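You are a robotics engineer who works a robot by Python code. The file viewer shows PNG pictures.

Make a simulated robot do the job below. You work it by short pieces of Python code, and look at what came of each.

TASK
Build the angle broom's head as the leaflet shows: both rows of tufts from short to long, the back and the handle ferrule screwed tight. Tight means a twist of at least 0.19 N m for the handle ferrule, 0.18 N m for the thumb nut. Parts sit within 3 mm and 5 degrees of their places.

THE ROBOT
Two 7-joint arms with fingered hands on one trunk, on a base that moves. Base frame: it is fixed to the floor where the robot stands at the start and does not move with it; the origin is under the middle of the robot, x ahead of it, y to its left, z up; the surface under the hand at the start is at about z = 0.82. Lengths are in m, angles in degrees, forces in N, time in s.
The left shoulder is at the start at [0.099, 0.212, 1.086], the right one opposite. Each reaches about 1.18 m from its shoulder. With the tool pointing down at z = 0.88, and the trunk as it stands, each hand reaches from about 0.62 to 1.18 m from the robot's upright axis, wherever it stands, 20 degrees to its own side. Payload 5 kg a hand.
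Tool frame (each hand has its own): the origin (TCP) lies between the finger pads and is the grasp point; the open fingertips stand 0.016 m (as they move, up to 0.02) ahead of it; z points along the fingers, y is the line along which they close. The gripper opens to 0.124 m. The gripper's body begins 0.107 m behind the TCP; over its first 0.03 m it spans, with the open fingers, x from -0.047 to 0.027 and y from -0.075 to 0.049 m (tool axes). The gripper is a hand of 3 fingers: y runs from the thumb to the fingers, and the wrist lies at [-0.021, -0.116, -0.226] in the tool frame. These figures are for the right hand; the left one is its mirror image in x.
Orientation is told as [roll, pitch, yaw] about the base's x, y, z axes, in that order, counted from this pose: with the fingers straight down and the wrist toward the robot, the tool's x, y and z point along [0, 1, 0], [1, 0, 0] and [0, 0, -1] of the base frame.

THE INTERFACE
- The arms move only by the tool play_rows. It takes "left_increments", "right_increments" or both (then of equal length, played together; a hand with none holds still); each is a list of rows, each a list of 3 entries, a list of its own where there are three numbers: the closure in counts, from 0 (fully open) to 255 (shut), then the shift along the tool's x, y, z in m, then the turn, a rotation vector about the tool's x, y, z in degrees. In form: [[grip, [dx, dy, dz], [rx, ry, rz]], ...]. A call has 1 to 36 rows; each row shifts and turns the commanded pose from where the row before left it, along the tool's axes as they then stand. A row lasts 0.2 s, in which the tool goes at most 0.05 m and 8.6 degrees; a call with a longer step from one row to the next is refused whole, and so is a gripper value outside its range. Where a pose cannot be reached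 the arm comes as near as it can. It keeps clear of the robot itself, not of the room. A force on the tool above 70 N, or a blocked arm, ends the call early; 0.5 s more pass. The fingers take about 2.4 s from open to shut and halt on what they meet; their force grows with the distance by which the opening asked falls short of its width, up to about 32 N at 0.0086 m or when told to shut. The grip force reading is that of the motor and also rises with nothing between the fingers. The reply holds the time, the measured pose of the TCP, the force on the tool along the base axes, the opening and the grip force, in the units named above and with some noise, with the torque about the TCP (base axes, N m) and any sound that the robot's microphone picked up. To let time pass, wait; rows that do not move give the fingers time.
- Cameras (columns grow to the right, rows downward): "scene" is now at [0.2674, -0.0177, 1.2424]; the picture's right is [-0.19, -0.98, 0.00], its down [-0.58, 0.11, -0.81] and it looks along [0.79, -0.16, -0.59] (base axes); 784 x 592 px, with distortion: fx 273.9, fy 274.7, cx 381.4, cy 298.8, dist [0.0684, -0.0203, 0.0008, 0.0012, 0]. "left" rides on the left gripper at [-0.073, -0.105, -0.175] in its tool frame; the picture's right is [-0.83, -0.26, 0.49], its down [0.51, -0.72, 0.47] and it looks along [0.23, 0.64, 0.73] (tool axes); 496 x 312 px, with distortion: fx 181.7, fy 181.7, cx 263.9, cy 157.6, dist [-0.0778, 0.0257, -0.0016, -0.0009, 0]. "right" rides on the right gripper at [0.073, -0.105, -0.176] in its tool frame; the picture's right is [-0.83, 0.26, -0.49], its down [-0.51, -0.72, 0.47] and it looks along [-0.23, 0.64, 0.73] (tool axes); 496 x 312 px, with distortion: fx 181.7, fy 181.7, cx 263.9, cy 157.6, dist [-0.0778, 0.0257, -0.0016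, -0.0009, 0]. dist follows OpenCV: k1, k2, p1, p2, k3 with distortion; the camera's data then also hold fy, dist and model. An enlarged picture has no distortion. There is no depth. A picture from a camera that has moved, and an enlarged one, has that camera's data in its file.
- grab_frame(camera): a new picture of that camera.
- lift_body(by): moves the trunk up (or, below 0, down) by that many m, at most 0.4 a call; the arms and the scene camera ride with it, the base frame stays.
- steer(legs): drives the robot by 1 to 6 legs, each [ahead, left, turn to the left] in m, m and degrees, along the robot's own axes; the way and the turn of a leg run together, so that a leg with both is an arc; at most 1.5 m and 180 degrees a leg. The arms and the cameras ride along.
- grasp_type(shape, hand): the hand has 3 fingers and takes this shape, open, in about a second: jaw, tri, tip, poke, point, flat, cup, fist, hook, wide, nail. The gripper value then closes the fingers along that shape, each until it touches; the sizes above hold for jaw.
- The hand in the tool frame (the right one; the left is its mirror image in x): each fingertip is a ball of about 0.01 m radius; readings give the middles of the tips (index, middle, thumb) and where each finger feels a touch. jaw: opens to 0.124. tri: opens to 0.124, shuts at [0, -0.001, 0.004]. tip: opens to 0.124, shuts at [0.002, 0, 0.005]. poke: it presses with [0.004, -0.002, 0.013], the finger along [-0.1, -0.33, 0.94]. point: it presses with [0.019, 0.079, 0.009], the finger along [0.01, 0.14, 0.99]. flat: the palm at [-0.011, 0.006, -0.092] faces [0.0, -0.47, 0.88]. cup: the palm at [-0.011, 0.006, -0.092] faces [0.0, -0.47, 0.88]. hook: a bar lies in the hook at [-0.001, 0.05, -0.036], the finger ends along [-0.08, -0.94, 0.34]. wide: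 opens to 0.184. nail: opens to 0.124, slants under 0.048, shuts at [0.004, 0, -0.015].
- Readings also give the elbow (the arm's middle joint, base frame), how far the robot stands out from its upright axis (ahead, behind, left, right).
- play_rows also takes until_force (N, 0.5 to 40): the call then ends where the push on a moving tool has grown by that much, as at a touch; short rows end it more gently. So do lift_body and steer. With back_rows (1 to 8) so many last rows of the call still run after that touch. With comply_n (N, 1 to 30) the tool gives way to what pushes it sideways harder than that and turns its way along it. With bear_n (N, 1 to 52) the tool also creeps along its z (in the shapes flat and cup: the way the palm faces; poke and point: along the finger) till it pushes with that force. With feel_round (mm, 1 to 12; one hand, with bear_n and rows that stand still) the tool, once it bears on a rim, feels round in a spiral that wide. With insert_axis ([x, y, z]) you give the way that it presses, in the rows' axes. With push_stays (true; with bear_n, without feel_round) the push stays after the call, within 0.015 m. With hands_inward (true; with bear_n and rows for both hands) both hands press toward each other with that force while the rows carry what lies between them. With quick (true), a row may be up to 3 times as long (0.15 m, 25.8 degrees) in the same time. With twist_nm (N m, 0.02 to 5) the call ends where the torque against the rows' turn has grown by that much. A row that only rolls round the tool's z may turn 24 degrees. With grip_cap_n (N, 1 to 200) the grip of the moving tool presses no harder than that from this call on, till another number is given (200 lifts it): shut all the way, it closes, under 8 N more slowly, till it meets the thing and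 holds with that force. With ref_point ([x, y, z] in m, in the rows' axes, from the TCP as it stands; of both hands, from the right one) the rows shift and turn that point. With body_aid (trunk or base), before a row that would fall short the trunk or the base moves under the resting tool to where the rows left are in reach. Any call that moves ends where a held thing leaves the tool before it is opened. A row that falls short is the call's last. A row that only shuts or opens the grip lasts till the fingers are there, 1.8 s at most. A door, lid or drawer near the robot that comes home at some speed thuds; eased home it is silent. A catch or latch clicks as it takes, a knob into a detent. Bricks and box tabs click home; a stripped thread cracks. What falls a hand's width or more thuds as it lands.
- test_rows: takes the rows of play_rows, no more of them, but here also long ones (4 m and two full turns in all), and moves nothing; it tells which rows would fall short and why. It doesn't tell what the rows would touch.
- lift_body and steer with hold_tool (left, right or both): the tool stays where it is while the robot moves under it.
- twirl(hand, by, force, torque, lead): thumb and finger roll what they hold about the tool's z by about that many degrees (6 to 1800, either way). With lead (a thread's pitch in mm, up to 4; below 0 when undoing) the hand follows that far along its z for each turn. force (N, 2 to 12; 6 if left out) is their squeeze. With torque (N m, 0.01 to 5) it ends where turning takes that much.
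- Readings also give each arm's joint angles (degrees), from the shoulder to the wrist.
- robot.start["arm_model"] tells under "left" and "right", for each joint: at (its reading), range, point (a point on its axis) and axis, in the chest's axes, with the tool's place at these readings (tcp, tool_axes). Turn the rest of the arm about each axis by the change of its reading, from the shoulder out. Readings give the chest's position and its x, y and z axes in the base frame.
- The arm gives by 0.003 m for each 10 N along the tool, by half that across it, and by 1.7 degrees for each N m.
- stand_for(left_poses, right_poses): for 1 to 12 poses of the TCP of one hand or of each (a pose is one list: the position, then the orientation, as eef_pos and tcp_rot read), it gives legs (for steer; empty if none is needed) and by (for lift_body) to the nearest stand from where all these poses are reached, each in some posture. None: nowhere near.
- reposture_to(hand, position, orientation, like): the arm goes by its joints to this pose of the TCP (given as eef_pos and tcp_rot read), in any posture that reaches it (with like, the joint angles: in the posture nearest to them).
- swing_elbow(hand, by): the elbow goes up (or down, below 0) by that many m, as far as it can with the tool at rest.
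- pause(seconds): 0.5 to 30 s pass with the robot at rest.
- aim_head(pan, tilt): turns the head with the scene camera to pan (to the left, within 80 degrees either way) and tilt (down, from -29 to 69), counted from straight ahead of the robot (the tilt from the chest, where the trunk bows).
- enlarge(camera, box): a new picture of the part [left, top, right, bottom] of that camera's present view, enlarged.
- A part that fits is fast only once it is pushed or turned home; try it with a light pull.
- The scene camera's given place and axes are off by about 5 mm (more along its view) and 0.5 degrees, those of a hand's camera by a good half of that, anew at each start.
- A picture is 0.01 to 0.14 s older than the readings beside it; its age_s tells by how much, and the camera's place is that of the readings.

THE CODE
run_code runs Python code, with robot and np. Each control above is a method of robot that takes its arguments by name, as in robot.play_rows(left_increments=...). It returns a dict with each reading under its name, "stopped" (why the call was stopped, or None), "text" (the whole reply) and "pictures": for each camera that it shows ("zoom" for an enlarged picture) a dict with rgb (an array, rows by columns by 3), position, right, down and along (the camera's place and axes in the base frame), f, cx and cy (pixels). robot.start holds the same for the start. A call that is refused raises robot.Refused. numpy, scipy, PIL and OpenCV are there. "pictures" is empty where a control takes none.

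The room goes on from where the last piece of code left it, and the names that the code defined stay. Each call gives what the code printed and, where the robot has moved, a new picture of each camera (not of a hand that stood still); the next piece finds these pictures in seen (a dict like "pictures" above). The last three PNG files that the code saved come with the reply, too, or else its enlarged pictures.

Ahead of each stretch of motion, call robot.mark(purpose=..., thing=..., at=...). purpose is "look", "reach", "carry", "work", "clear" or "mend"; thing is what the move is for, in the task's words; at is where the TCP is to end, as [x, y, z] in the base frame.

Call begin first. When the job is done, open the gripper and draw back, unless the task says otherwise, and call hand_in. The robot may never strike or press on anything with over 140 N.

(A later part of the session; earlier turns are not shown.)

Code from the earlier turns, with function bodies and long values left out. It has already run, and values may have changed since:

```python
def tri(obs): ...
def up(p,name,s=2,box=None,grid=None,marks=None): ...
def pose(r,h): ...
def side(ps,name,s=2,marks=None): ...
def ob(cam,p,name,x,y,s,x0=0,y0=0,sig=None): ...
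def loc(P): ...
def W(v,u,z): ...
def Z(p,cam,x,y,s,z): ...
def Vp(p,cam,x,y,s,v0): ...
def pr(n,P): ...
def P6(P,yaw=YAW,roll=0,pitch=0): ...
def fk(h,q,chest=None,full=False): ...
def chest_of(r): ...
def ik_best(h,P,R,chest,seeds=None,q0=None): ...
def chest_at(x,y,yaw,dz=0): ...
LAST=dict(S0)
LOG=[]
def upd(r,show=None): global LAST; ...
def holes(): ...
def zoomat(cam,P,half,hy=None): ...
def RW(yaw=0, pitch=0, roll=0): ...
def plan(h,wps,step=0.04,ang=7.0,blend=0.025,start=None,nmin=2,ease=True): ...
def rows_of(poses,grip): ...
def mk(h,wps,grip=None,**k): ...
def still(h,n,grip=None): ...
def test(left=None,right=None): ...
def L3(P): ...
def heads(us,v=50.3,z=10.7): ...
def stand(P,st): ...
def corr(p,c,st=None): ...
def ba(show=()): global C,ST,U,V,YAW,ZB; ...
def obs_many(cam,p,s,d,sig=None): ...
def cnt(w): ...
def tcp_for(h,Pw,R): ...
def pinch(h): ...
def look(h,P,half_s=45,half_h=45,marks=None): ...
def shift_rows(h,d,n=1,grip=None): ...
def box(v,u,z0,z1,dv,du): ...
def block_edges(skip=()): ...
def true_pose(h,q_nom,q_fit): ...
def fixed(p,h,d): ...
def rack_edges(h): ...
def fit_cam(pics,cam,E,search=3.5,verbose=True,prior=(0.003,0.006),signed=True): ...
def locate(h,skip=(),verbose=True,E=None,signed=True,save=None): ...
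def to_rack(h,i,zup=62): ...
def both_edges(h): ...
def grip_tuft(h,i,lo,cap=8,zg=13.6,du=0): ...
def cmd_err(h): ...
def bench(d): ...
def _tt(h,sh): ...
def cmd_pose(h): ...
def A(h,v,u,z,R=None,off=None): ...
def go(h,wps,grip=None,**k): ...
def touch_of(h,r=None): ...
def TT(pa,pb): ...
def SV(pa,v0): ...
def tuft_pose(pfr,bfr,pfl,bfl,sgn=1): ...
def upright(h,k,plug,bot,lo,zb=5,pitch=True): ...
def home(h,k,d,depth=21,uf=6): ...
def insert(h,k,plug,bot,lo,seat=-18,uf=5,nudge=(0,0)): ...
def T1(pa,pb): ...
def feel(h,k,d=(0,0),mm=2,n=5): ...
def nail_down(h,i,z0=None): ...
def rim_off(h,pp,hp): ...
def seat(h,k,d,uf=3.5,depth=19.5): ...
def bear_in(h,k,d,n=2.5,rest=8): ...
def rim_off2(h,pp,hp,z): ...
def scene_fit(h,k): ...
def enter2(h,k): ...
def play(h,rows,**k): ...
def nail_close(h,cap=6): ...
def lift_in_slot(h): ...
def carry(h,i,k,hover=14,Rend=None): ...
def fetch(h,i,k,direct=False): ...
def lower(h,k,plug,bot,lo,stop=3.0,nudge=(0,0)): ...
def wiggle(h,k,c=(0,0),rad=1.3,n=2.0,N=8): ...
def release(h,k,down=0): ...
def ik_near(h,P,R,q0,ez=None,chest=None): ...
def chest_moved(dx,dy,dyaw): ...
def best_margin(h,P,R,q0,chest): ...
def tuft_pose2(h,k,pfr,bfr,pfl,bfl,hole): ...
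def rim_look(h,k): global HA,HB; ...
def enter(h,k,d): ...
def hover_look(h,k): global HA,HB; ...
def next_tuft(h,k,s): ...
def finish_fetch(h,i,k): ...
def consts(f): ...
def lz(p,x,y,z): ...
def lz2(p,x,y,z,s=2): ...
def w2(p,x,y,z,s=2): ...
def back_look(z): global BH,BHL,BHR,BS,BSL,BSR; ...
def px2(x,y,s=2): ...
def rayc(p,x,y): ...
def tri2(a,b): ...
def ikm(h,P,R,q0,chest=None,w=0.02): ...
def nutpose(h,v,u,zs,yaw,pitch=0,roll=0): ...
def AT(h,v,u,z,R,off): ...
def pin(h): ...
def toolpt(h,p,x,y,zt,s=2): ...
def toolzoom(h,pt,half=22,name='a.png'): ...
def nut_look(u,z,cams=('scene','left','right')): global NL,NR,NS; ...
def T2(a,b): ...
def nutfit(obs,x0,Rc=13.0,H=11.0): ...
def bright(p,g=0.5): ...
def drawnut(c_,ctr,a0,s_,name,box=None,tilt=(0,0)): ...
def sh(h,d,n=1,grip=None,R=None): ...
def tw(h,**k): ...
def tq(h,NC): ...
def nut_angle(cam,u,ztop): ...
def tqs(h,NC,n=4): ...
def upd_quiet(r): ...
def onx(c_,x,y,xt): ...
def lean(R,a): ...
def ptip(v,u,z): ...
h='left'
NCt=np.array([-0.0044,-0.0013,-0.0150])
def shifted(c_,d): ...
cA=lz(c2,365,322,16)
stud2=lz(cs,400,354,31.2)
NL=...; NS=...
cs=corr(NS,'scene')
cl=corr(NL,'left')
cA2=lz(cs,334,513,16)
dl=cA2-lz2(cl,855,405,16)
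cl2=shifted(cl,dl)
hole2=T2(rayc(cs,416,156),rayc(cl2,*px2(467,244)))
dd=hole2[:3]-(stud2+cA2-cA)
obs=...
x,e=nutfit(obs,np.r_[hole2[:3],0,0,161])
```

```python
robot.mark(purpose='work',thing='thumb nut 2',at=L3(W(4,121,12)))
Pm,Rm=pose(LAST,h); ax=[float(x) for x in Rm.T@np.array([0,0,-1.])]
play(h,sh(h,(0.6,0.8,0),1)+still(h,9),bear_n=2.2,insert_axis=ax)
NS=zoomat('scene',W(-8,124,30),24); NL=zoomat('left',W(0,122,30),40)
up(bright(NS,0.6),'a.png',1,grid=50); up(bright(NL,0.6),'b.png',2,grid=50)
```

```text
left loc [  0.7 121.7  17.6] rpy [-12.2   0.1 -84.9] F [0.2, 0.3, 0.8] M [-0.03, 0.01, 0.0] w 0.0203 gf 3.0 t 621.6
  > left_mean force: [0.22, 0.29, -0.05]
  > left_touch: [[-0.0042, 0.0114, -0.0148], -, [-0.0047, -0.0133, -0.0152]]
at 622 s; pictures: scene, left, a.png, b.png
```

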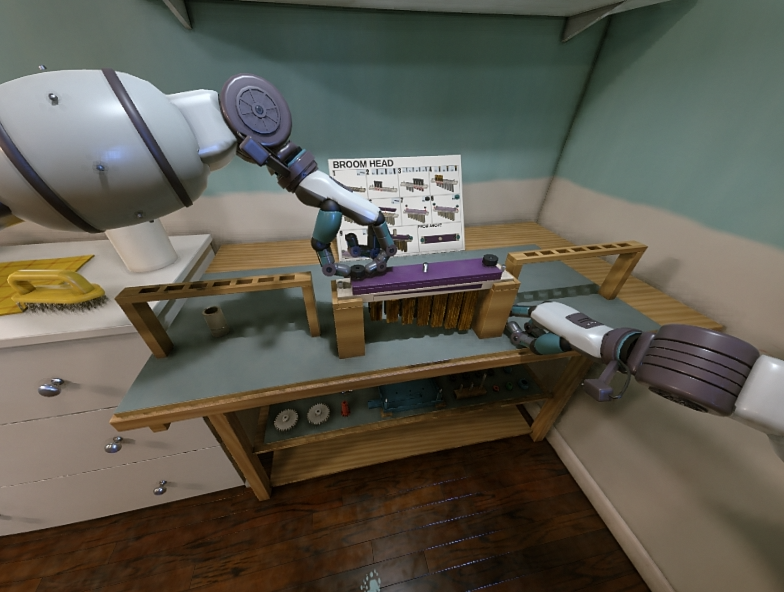

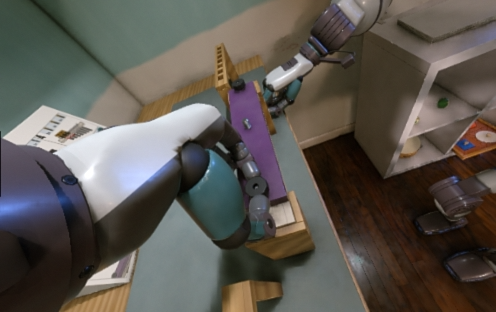

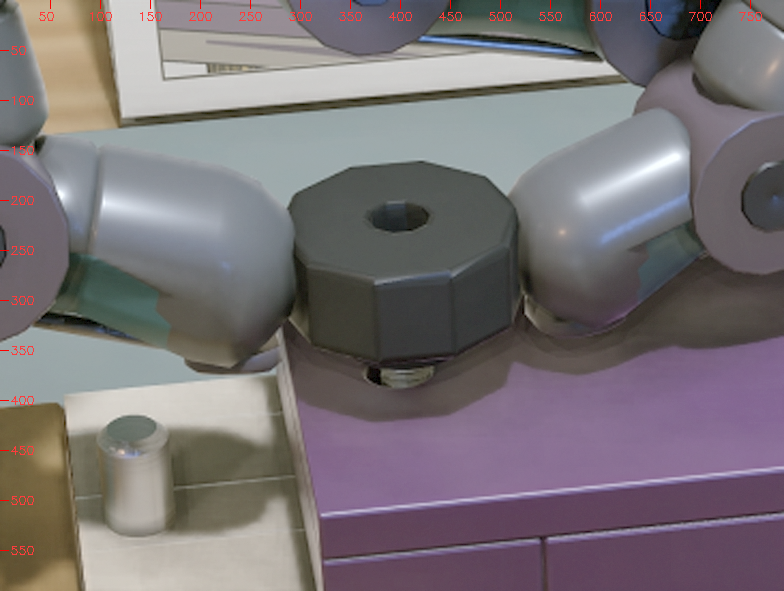

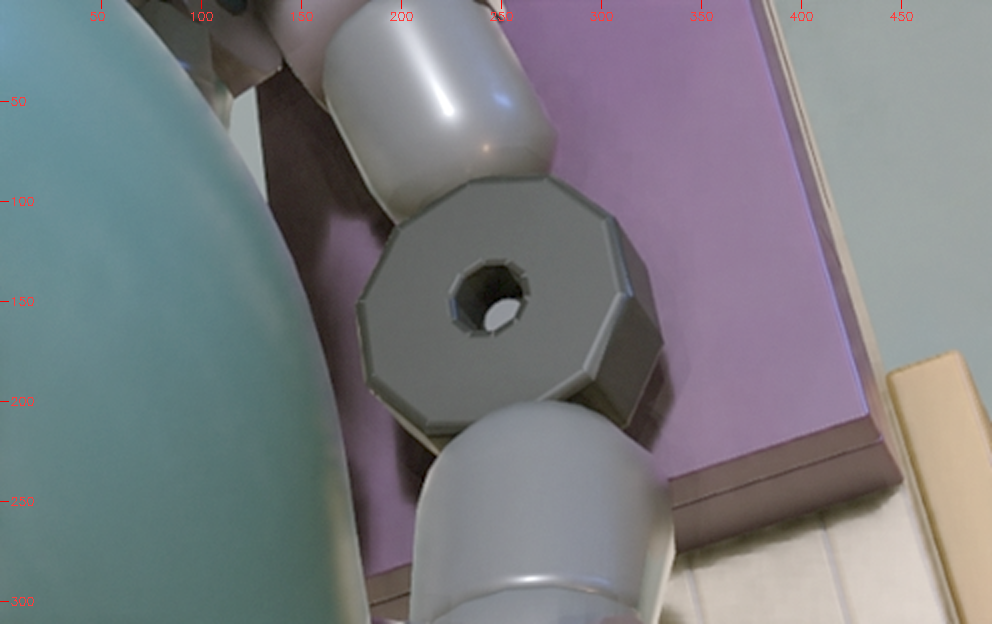

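```python
play(h,[[255,[0,0,0],[0,3.03,0]]]*4,ref_point=[float(x) for x in NCt],grip_cap_n=5)
play(h,still(h,3),bear_n=2)
print(LAST['left_fingertips'])
r=tw(h,by=540,lead=1.0,force=6,torque=0.08)
NS=zoomat('scene',W(-8,124,30),24); NL=zoomat('left',W(0,122,30),40)
up(bright(NS,0.6),'a.png',1,grid=50); up(bright(NL,0.6),'b.png',2,grid=50)
```

```text
left loc [  2.7 121.9  17.3] rpy [  0.2  -0.1 -84.9] F [0.1, -0.5, 0.9] M [0.01, 0.04, -0.01] w 0.0205 gf 3.8 t 622.9
  > left_touch: [[-0.0032, 0.0118, -0.014], -, [-0.0052, -0.0148, -0.0153]]
left loc [  4.4 120.6  16.6] rpy [  0.1  -0.1 -84.9] F [0.0, 0.5, 1.9] M [-0.01, 0.02, -0.05] w 0.0206 gf 2.3 t 623.8
  > left_mean force: [0.54, 0.07, 1.08]
  > left_touch: [[-0.0043, 0.0108, -0.0142], -, [-0.0055, -0.0144, -0.0169]]
[[-0.0051, 0.0182, -0.0146], [0.0132, -0.0039, -0.065], [-0.0028, -0.0228, -0.0168]]
left loc [  3.  121.2  14.6] rpy [  0.2  -0.1 -84.9] F [0.1, 1.3, 0.4] M [0.01, -0.01, 0.04] w 0.0293 gf 0.0 t 659.8
fingers rolled: 539.0
strokes: 18
None [[-0.0048, 0.0238, -0.0138], [0.0131, -0.0025, -0.0575], [-0.0021, -0.0254, -0.0165]]
at 660 s; pictures: scene, left, a.png, b.png
```

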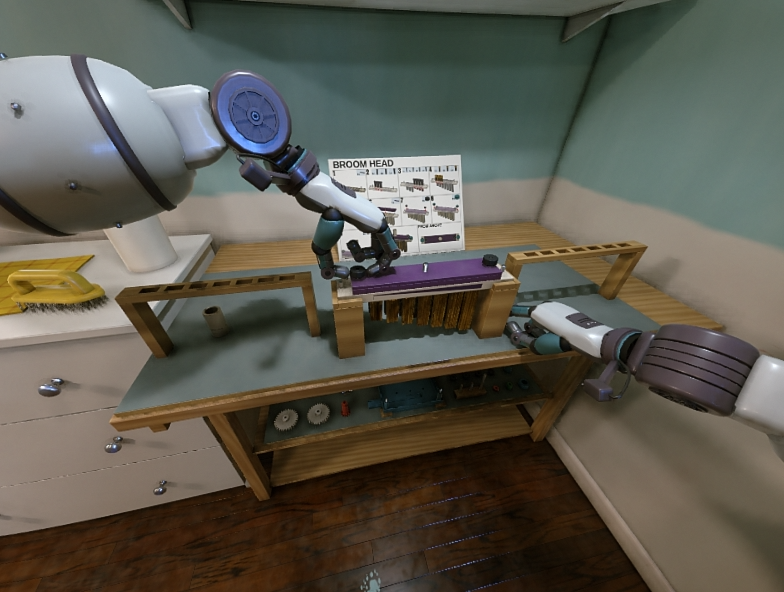

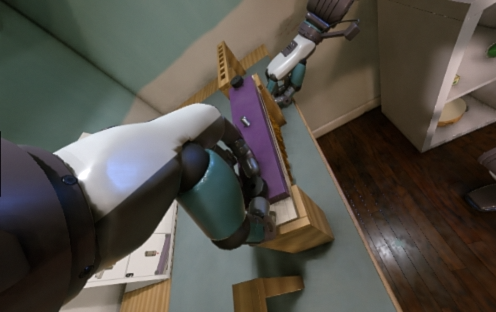

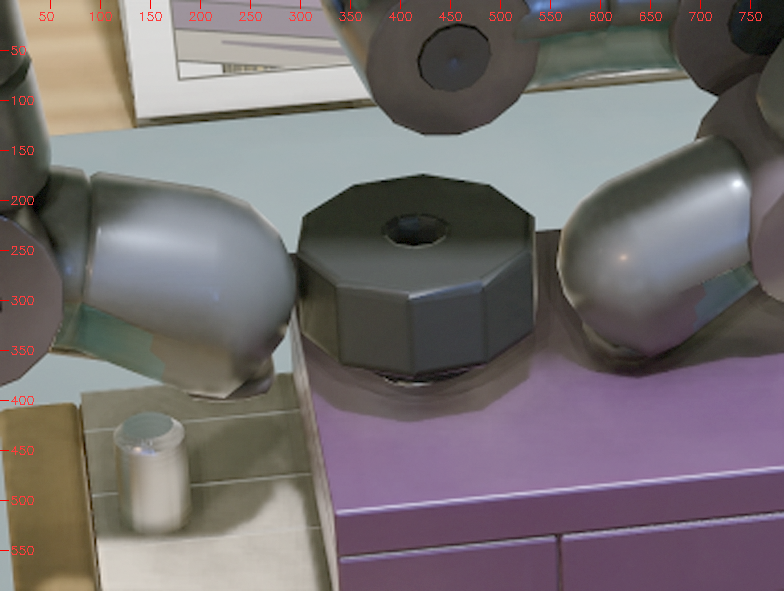

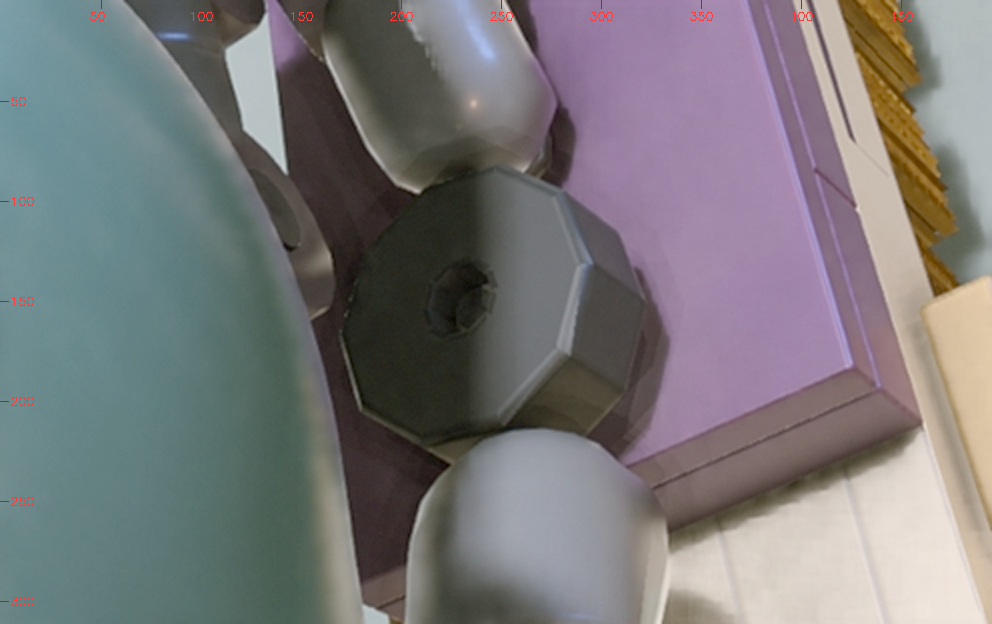

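```python
play(h,sh(h,(0.8,0,1.3),1,cnt(31)))
r=tw(h,by=1080,lead=1.0,force=7)
NS=zoomat('scene',W(-8,124,30),24); NL=zoomat('left',W(0,122,30),40)
up(bright(NS,0.6),'a.png',1,grid=50); up(bright(NL,0.6),'b.png',2,grid=50)
```

```text
left loc [  4.8 121.9  16.3] rpy [  0.2  -0.1 -84.9] F [0.1, 0.0, -0.2] M [-0.02, 0.01, -0.01] w 0.0319 gf 0.1 t 660.4
left loc [  3.7 120.7  13.9] rpy [  0.2  -0.1 -84.9] F [0.0, -0.3, 0.2] M [-0.01, 0.0, 0.04] w 0.0268 gf 0.0 t 722.0
fingers rolled: 1065.0
strokes: 30
None [[-0.0111, 0.023, -0.0135], [0.0136, -0.0028, -0.0601], [0.0035, -0.0237, -0.0164]]
at 722 s; pictures: scene, a.png, b.png
```

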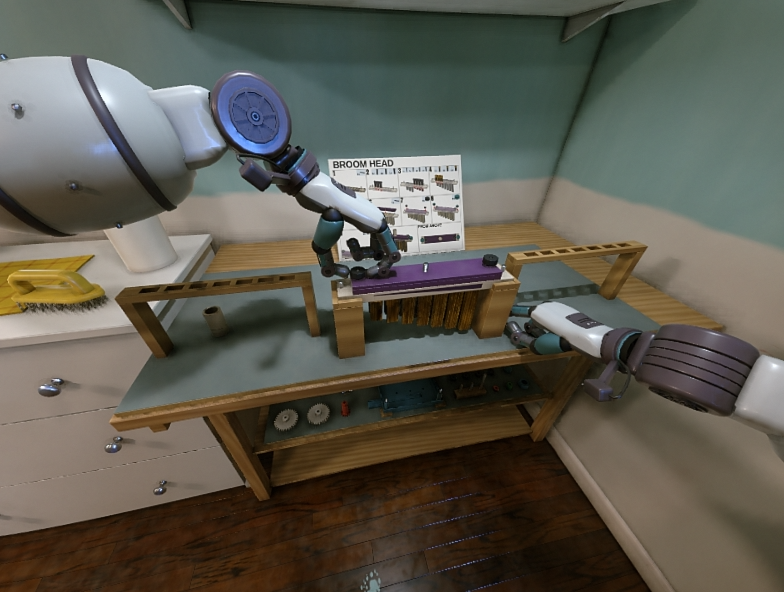

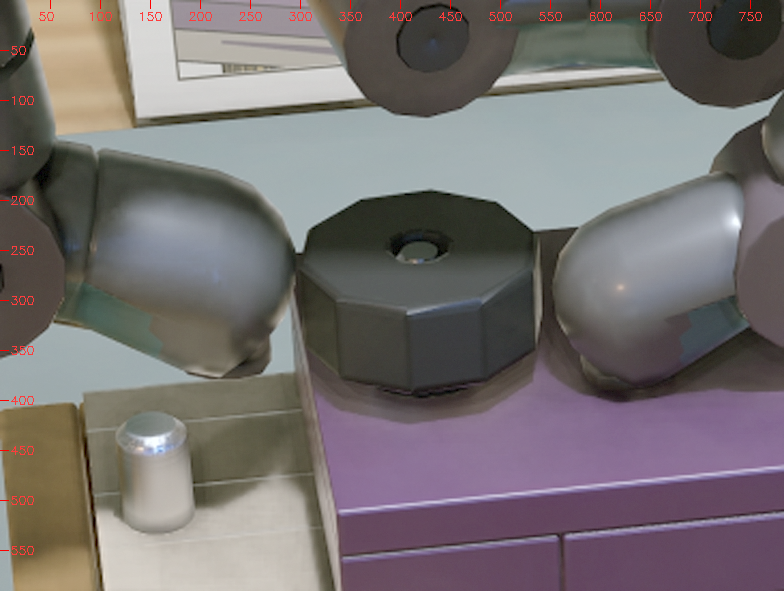

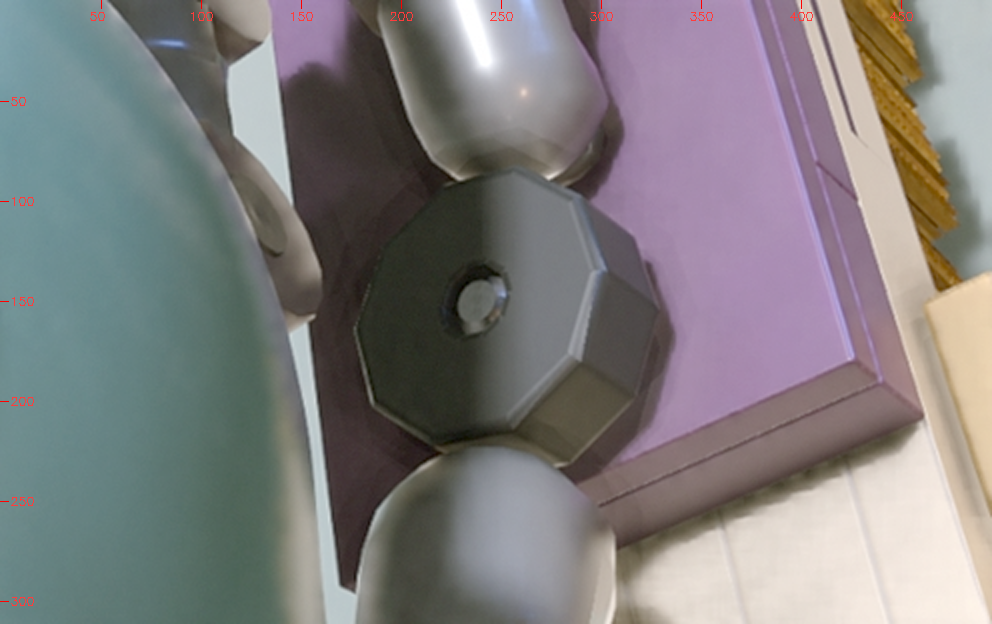

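```python
cl=corr(NL,'left')
zt_=-0.0165
c0=toolpt(h,cl,476,301,zt_); print(c0)
for xy in ((512,168),(575,192),(598,272),(576,357),(510,430),(430,444),(371,402),(356,328)):
    d_=toolpt(h,cl,*xy,zt_)-c0; print(np.round(np.hypot(d_[0],d_[1]),1),np.round(np.degrees(np.arctan2(d_[0],d_[1]))%36,1),end=' | ')
print(LAST["left joints allow a turn about the tool's z of"])
```

```text
[ -1.3445   0.5585 -16.5   ]
13.3 2.7 | 13.6 3.5 | 13.0 0.1 | 13.2 0.6 | 13.8 35.2 | 13.6 35.3 | 13.6 34.5 | 13.5 35.5 | [150.0, -200.0]
at 722 s; pictures: none, as the robot has not moved
```

```python
g_=cnt(34)
play(h,[[g_,[0.0012/3,0.0007/3,0.0006/3],[0,0,-17.5/3]]]*3,ref_point=[-0.003,0,0])
play(h,still(h,5,255),grip_cap_n=30)
print(LAST['left_fingertips'])
t_=LAST['left_touch']
NC=[(t_[0][0]+t_[2][0])/2,(t_[0][1]+t_[2][1])/2,0.0]; print(NC,tq(h,NC))
NS=zoomat('scene',W(-8,124,30),24); NL=zoomat('left',W(0,122,30),40)
up(bright(NS,0.6),'a.png',1,grid=50); up(bright(NL,0.6),'b.png',2,grid=50)
```

```text
left loc [  5.8 123.2  14.4] rpy [  0.2  -0.1 -67.3] F [-0.1, -0.2, 0.4] M [-0.01, -0.02, 0.0] w 0.0344 gf 0.0 t 723.1
left loc [  6.1 123.3  14.4] rpy [  0.3  -0.2 -67.4] F [0.3, 1.3, 0.1] M [-0.05, -0.01, 0.01] w 0.0177 gf 29.7 t 725.3
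  > left_mean force: [0.01, 0.29, 0.19]
  > left_touch: [[-0.0042, 0.0115, -0.0152], -, [-0.0029, -0.0142, -0.0165]]
[[-0.005, 0.0176, -0.015], [0.0129, -0.0038, -0.0696], [-0.0035, -0.0216, -0.0171]]
[-0.0035499999999999998, -0.0013500000000000005, 0.0] 0.015026317510562508
at 725 s; pictures: scene, left, a.png, b.png
```

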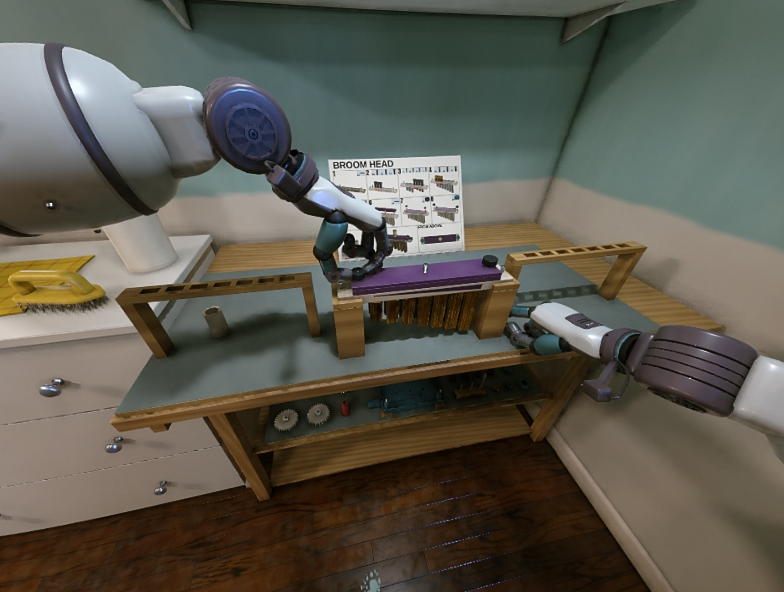

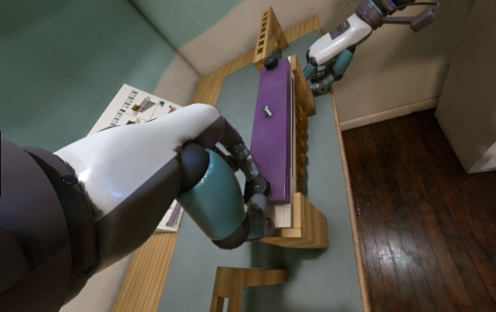

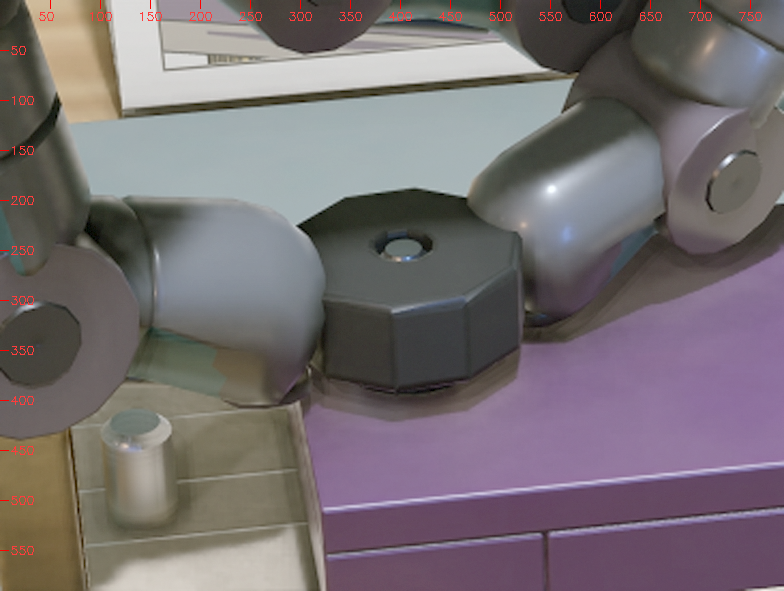

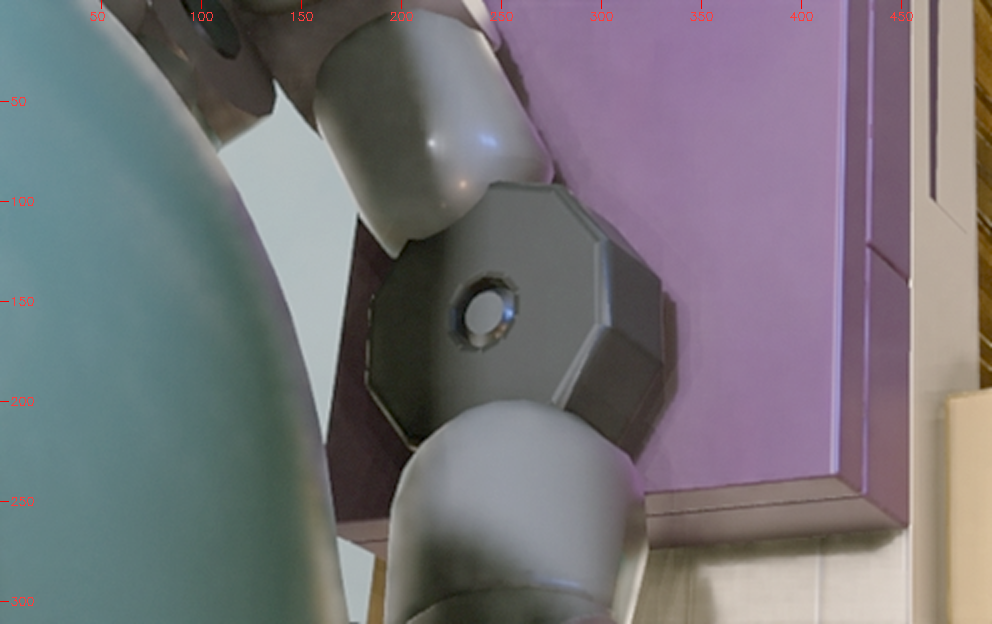

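```python
play(h,[[255,[0,0,0],[0,0,2.0]]]*20,ref_point=NC,twist_nm=0.25)
print(tqs(h,NC),LAST['left_fingertips'])
NS=zoomat('scene',W(-8,124,30),24); NL=zoomat('left',W(0,122,30),40)
up(bright(NS,0.6),'a.png',1,grid=50); up(bright(NL,0.6),'b.png',2,grid=50)
```

```text
left loc [  8.  120.5  13.3] rpy [  0.2  -0.4 -81.9] F [3.6, -1.3, 0.9] M [-0.02, 0.03, 0.19] w 0.0165 gf 29.8 t 728.6
STOPPED: stopped in row 9 (left hand): the torque grew by the amount asked; the commanded pose is now the measured one
  > left_touch: [[-0.0101, 0.0101, -0.0157], -, [-0.005, -0.014, -0.0171]]
(array([0.19 , 0.171, 0.17 , 0.153]), 0.171) [[-0.0109, 0.0159, -0.0154], [0.0127, -0.003, -0.0712], [-0.005, -0.022, -0.0165]]
at 730 s; pictures: scene, left, a.png, b.png
```

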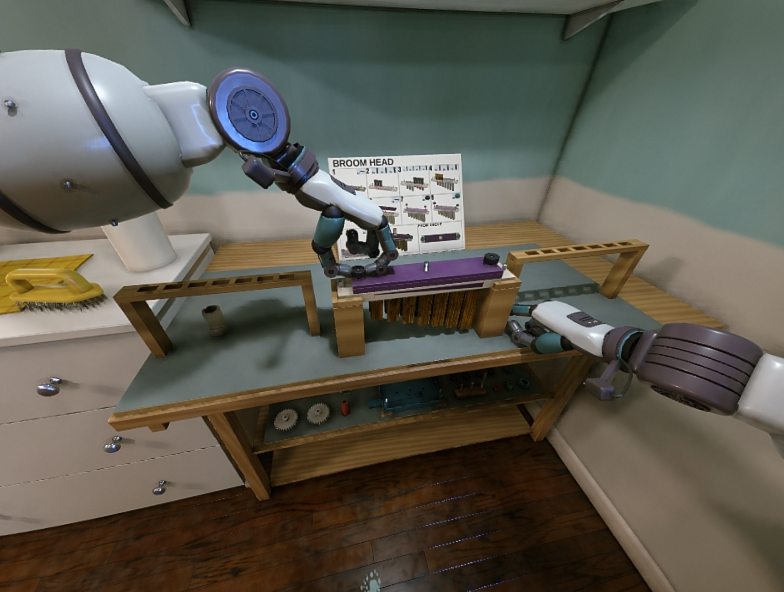

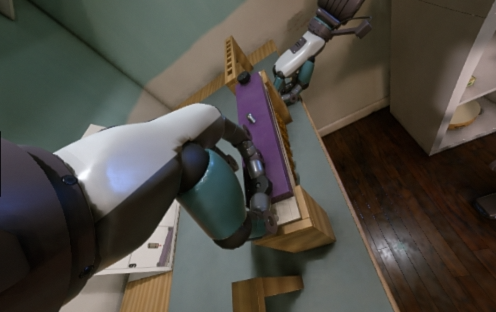

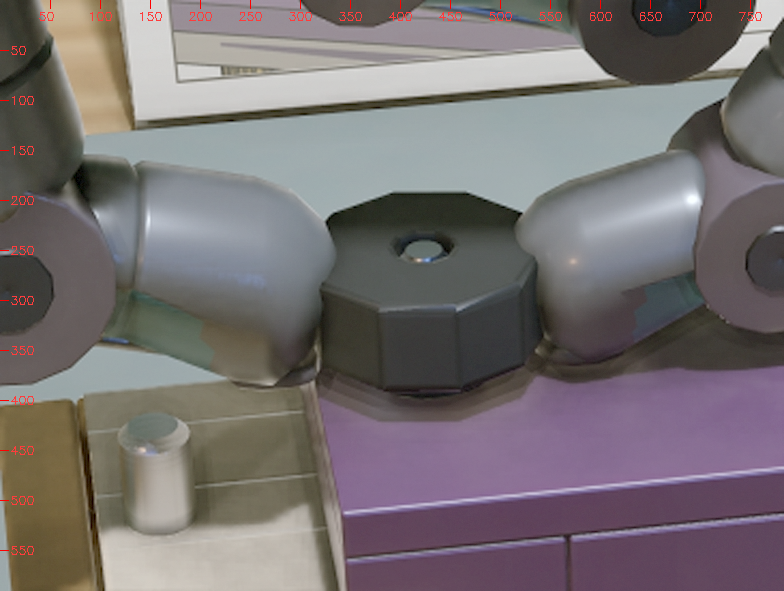

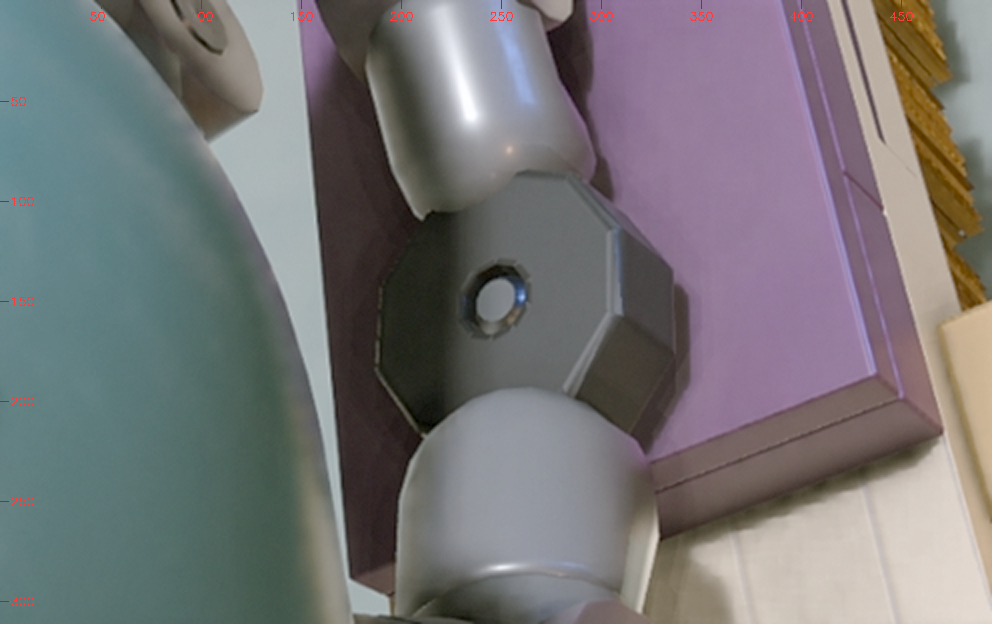

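```python
play(h,[[255,[-0.001,0,0],[0,0,0]]]*2+still(h,1,255))
t_=LAST['left_touch']
NC=[(t_[0][0]+t_[2][0])/2,(t_[0][1]+t_[2][1])/2,0.0]; print(NC,tqs(h,NC,2),LAST['left_fingertips'])
t0=tq(h,NC)
play(h,[[255,[0,0,0],[0,0,1.2]]]*14,ref_point=NC,twist_nm=0.12)
print(tqs(h,NC),LAST['left_fingertips'])
NS=zoomat('scene',W(-8,124,30),24); NL=zoomat('left',W(0,122,30),40)
up(bright(NS,0.6),'a.png',1,grid=50); up(bright(NL,0.6),'b.png',2,grid=50)
```

```text
left loc [  7.8 120.4  13.8] rpy [  0.1  -0.4 -82.2] F [7.4, -0.2, -0.1] M [-0.03, 0.11, 0.06] w 0.0174 gf 29.9 t 731.0
  > left_touch: [[-0.01, 0.01, -0.0143], -, [-0.0057, -0.0136, -0.0165]]
[-0.00785, -0.0017999999999999995, 0.0] (array([0.071, 0.079]), 0.075) [[-0.0109, 0.0159, -0.0154], [0.0127, -0.003, -0.0712], [-0.005, -0.022, -0.0165]]
left loc [  7.  120.3  15.9] rpy [  0.   -0.3 -83.7] F [5.7, -0.4, -0.9] M [0.03, 0.02, 0.18] w 0.0171 gf 29.8 t 732.6
STOPPED: stopped in row 4 (left hand): the torque grew by the amount asked; the commanded pose is now the measured one
  > left_touch: [[-0.0143, 0.01, -0.0153], -, [-0.0082, -0.0149, -0.017]]
(array([ 0.188, -0.202, -0.216, -0.212]), -0.111) [[-0.0054, 0.0167, -0.0148], [0.0127, -0.003, -0.0712], [-0.0056, -0.0221, -0.0176]]
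at 734 s; pictures: scene, a.png, b.png
```

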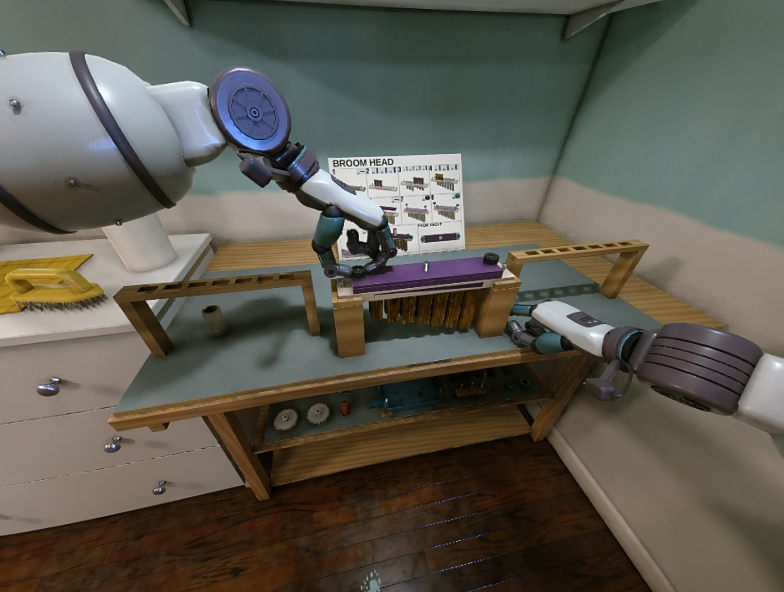

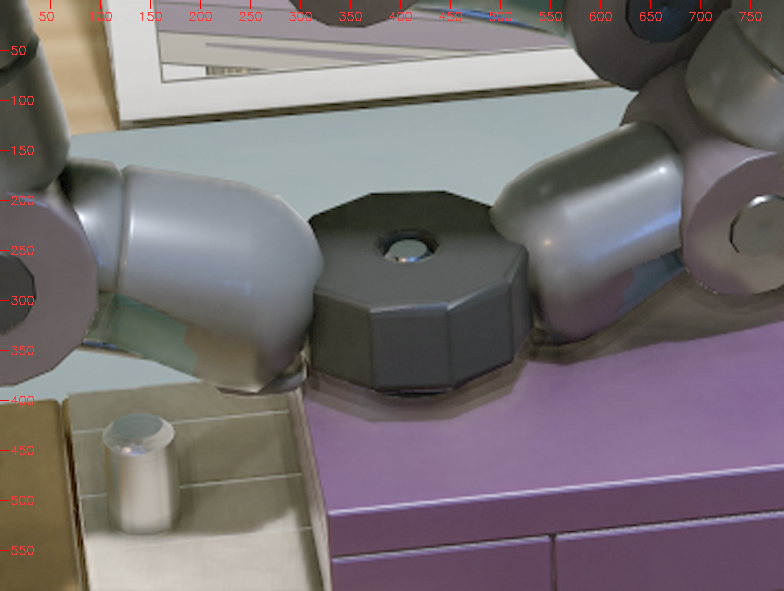

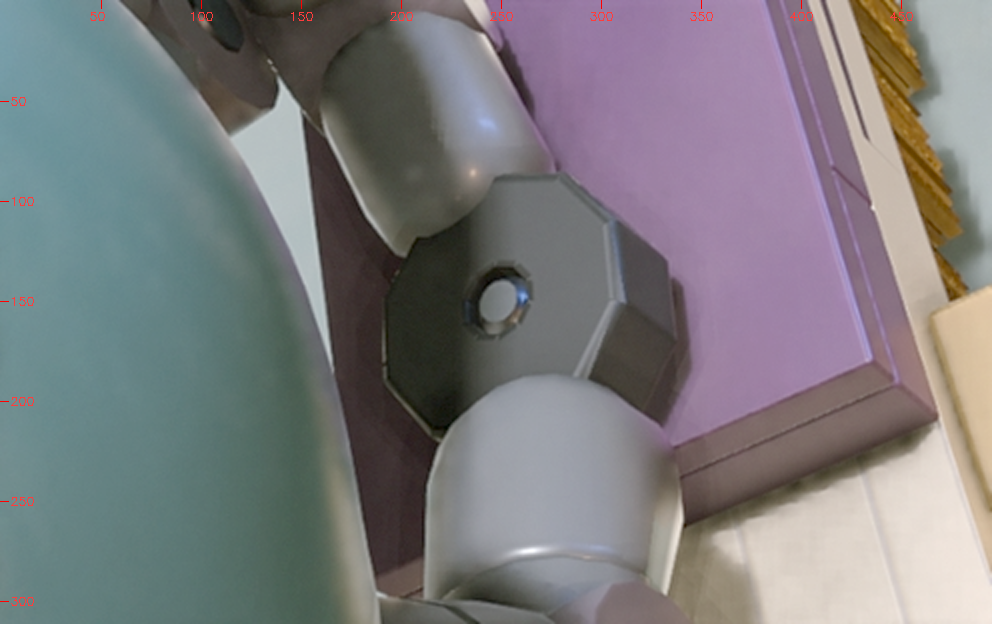

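```python
print(LAST['left_wrist_force'],LAST['left_touch'],LAST['left_finger_force'])
def step_turn(h,deg,n,tw_=0.3):
    global NC
    t_=LAST[h+'_touch']
    if t_ and t_[0] is not None and t_[2] is not None: NC=[(t_[0][0]+t_[2][0])/2,(t_[0][1]+t_[2][1])/2,0.0]
    play(h,[[255,[0,0,0],[0,0,deg/n]]]*n,ref_point=NC,twist_nm=tw_)
    print('   torque',round(tq(h,NC),3),LAST[h+'_fingertips'])
    return tq(h,NC)
for i in range(5):
    t=step_turn(h,5 if i<2 else 3.5,3)
    if t>0.24: break
NS=zoomat('scene',W(-8,124,30),24); NL=zoomat('left',W(0,122,30),40)
up(bright(NS,0.6),'a.png',1,grid=50); up(bright(NL,0.6),'b.png',2,grid=50)
```

```text
[1.8, 0.5, -3.6] [[-0.0051, 0.0105, -0.0146], None, [-0.0067, -0.014, -0.0174]] 30.0
left loc [  6.3 120.4  15.2] rpy [  0.1  -0.5 -89. ] F [0.4, 2.7, -2.5] M [-0.07, 0.01, -0.08] w 0.0169 gf 29.9 t 735.0
  > left_touch: [[-0.0061, 0.0098, -0.0144], -, [-0.0063, -0.0147, -0.0161]]
   torque -0.064 [[-0.0048, 0.0177, -0.0141], [0.0127, -0.003, -0.0712], [-0.0073, -0.0215, -0.0168]]
left loc [  5.6 118.5  16.4] rpy [  0.2  -0.3 -93.9] F [2.3, 2.2, -2.7] M [-0.11, 0.01, 0.1] w 0.0169 gf 30.1 t 735.9
  > left_touch: [[-0.0057, 0.0112, -0.0147], -, [-0.0056, -0.0145, -0.0165]]
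   torque 0.121 [[-0.0048, 0.0177, -0.0141], [0.0127, -0.003, -0.0712], [-0.0084, -0.0218, -0.0174]]
left loc [  7.8 118.1  15. ] rpy [  0.2  -0.6 -97.1] F [4.0, 0.0, -2.2] M [-0.07, 0.05, 0.35] w 0.0169 gf 29.7 t 737.2
  > left_touch: [[-0.0109, 0.0111, -0.0138], -, [-0.0073, -0.0155, -0.0169]]
   torque 0.362 [[-0.0099, 0.0165, -0.014], [0.0127, -0.003, -0.0712], [-0.0084, -0.0218, -0.0174]]
at 737 s; pictures: scene, left, a.png, b.png
```

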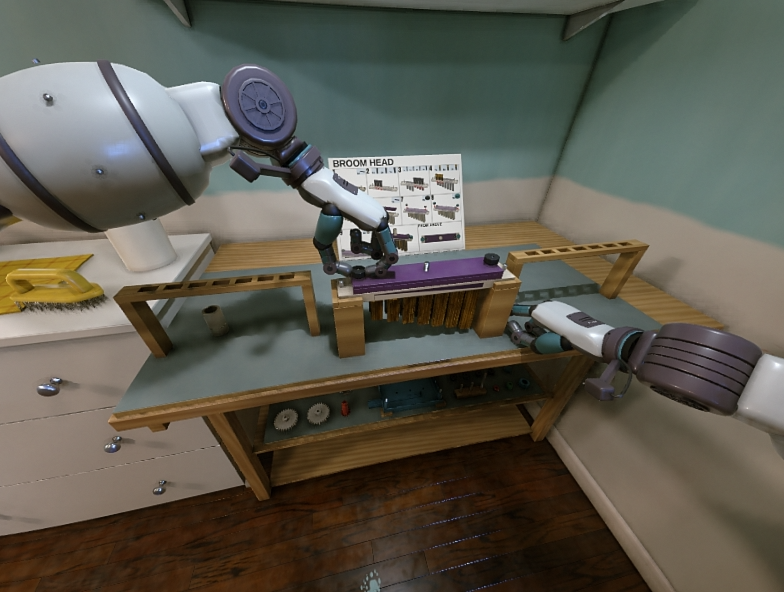

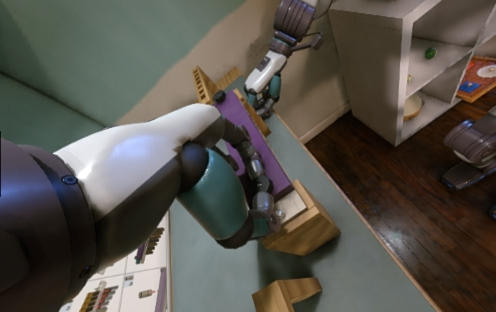

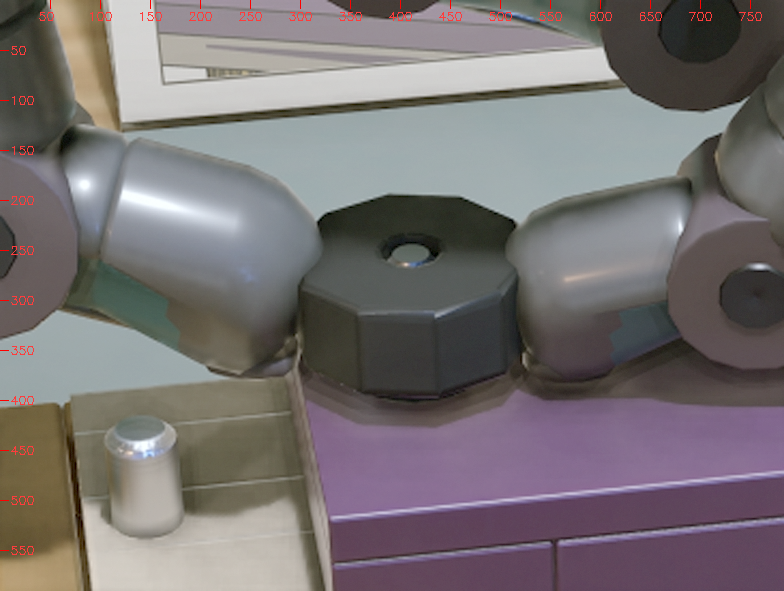

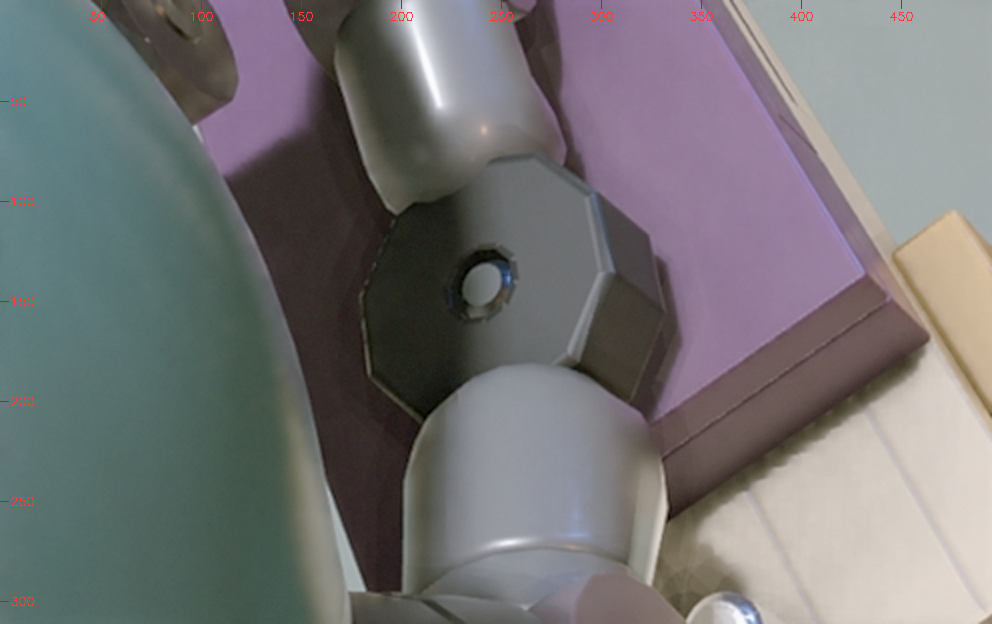

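```python
robot.mark(purpose='clear',thing='thumb nut 2',at=L3(W(10,125,55)))
play(h,still(h,1,cnt(36)),grip_cap_n=6)
for r_ in LOG:
    for l in r_['text'].split('\n'):
        if any(w in l.lower() for w in ('sound','crack','heard','thud','click','microph')): print(r_.get('t'),l)
NS=zoomat('scene',W(-8,124,30),24); up(bright(NS,0.6),'a.png',1,grid=50)
NR_=zoomat('scene',W(0,-123,28),22); up(bright(NR_,0.6),'b.png',1,grid=50)
BL=zoomat('scene',W(260,372,-130),18); up(bright(BL,0.7),'c.png',1,grid=50)
```

```text
left loc [  7.5 118.1  15.4] rpy [  0.2  -0.6 -97.1] F [-0.3, -0.3, 0.6] M [-0.01, 0.01, -0.02] w 0.0374 gf 0.1 t 739.1
  > left_mean force: [1.14, -0.41, -0.29]
at 739 s; pictures: scene, left, a.png, b.png, c.png
```

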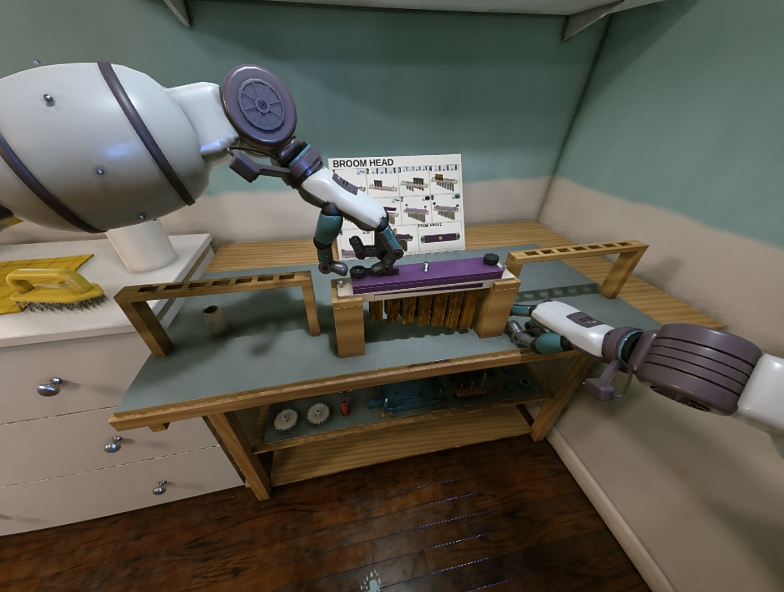

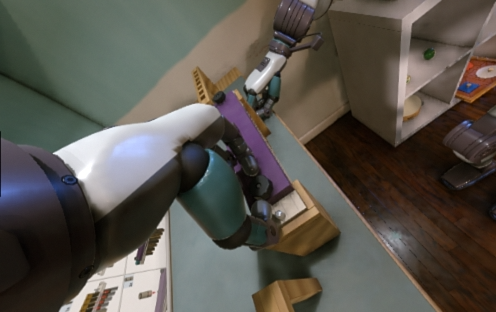

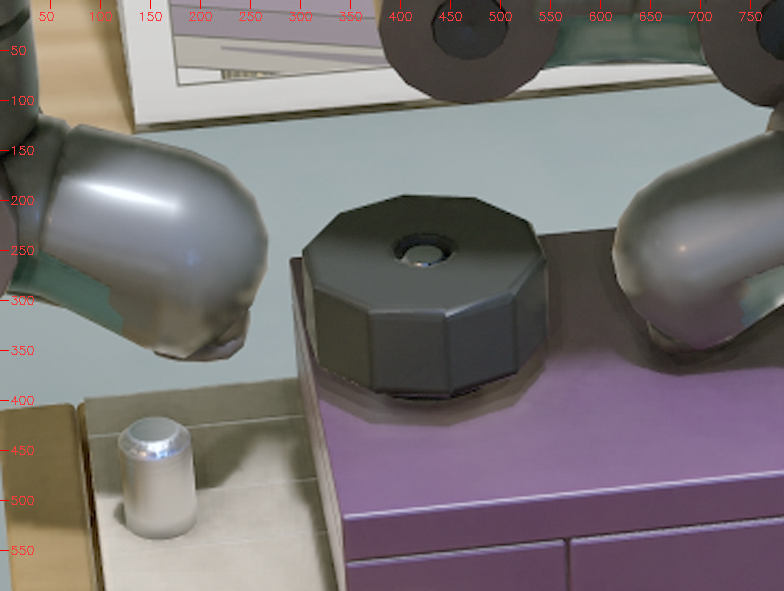

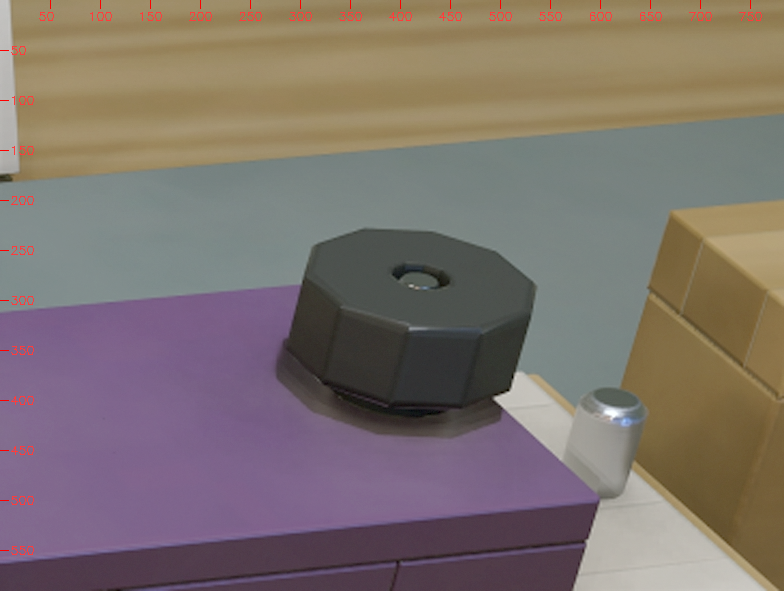

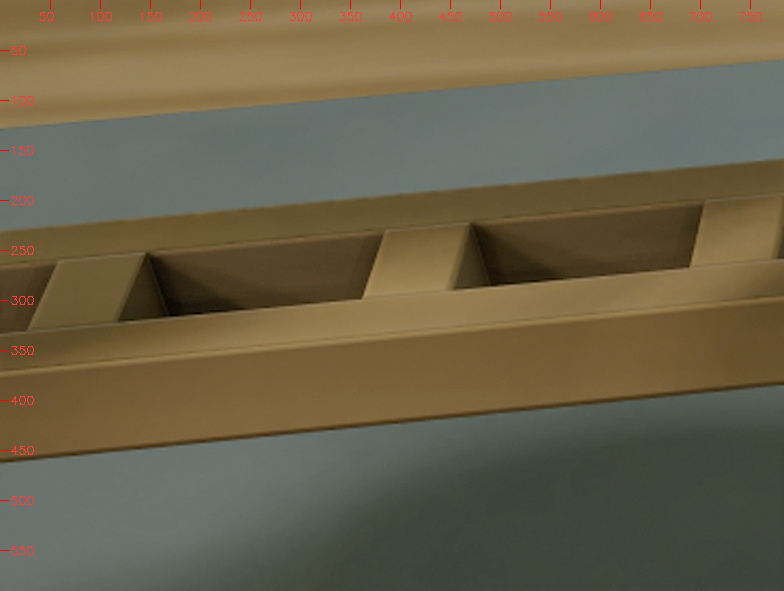

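```python
c=toolzoom('left',(-0.0038,0,-0.017),40,'x.png')
def azs(hole,cs_,yaw):
    c0=toolpt('left',c,*hole,-0.017); a=[np.degrees(np.arctan2(*(toolpt('left',c,*xy,-0.017)-c0)[:2]))+yaw for xy in cs_]
    a=(np.array(a)+18)%36-18; return np.round(a,1),round(a.mean(),1)
print('t589',azs((498,323),((497,197),(578,199),(618,250),(620,336),(573,421),(495,465),(423,452),(385,392)),-50.8))
print('t594',azs((510,310),((555,174),(617,207),(638,282),(613,372),(405,410),(391,335),(421,253)),-66.8))
print('t595',azs((530,327),((563,194),(629,218),(653,289),(634,376),(432,437),(411,363),(433,283)),-75.3))
print('t598',azs((506,315),((533,180),(600,199),(628,265),(615,355),(412,430),(387,358),(404,282)),-79.4))
NR_=zoomat('scene',W(0,-123,26),10); up(bright(NR_,0.6),'a.png',1,grid=50)
NLr=zoomat('left',W(0,-123,26),20); up(bright(NLr,0.6),'b.png',2,grid=50)
```

```text
t589 (array([5.8, 0.9, 4.4, 4. , 3.8, 4. , 4.3, 4.5]), np.float64(4.0))
t594 (array([3.6, 3.7, 4.3, 4.2, 3.3, 3.8, 3. ]), np.float64(3.7))
t595 (array([0.2, 0. , 0.8, 0.2, 0.7, 0.5, 0.9]), np.float64(0.5))
t598 (array([-0.4,  0.1,  1.8,  0. , -0.2, -0.7,  1.8]), np.float64(0.4))
at 739 s; pictures: x.png, a.png, b.png
```

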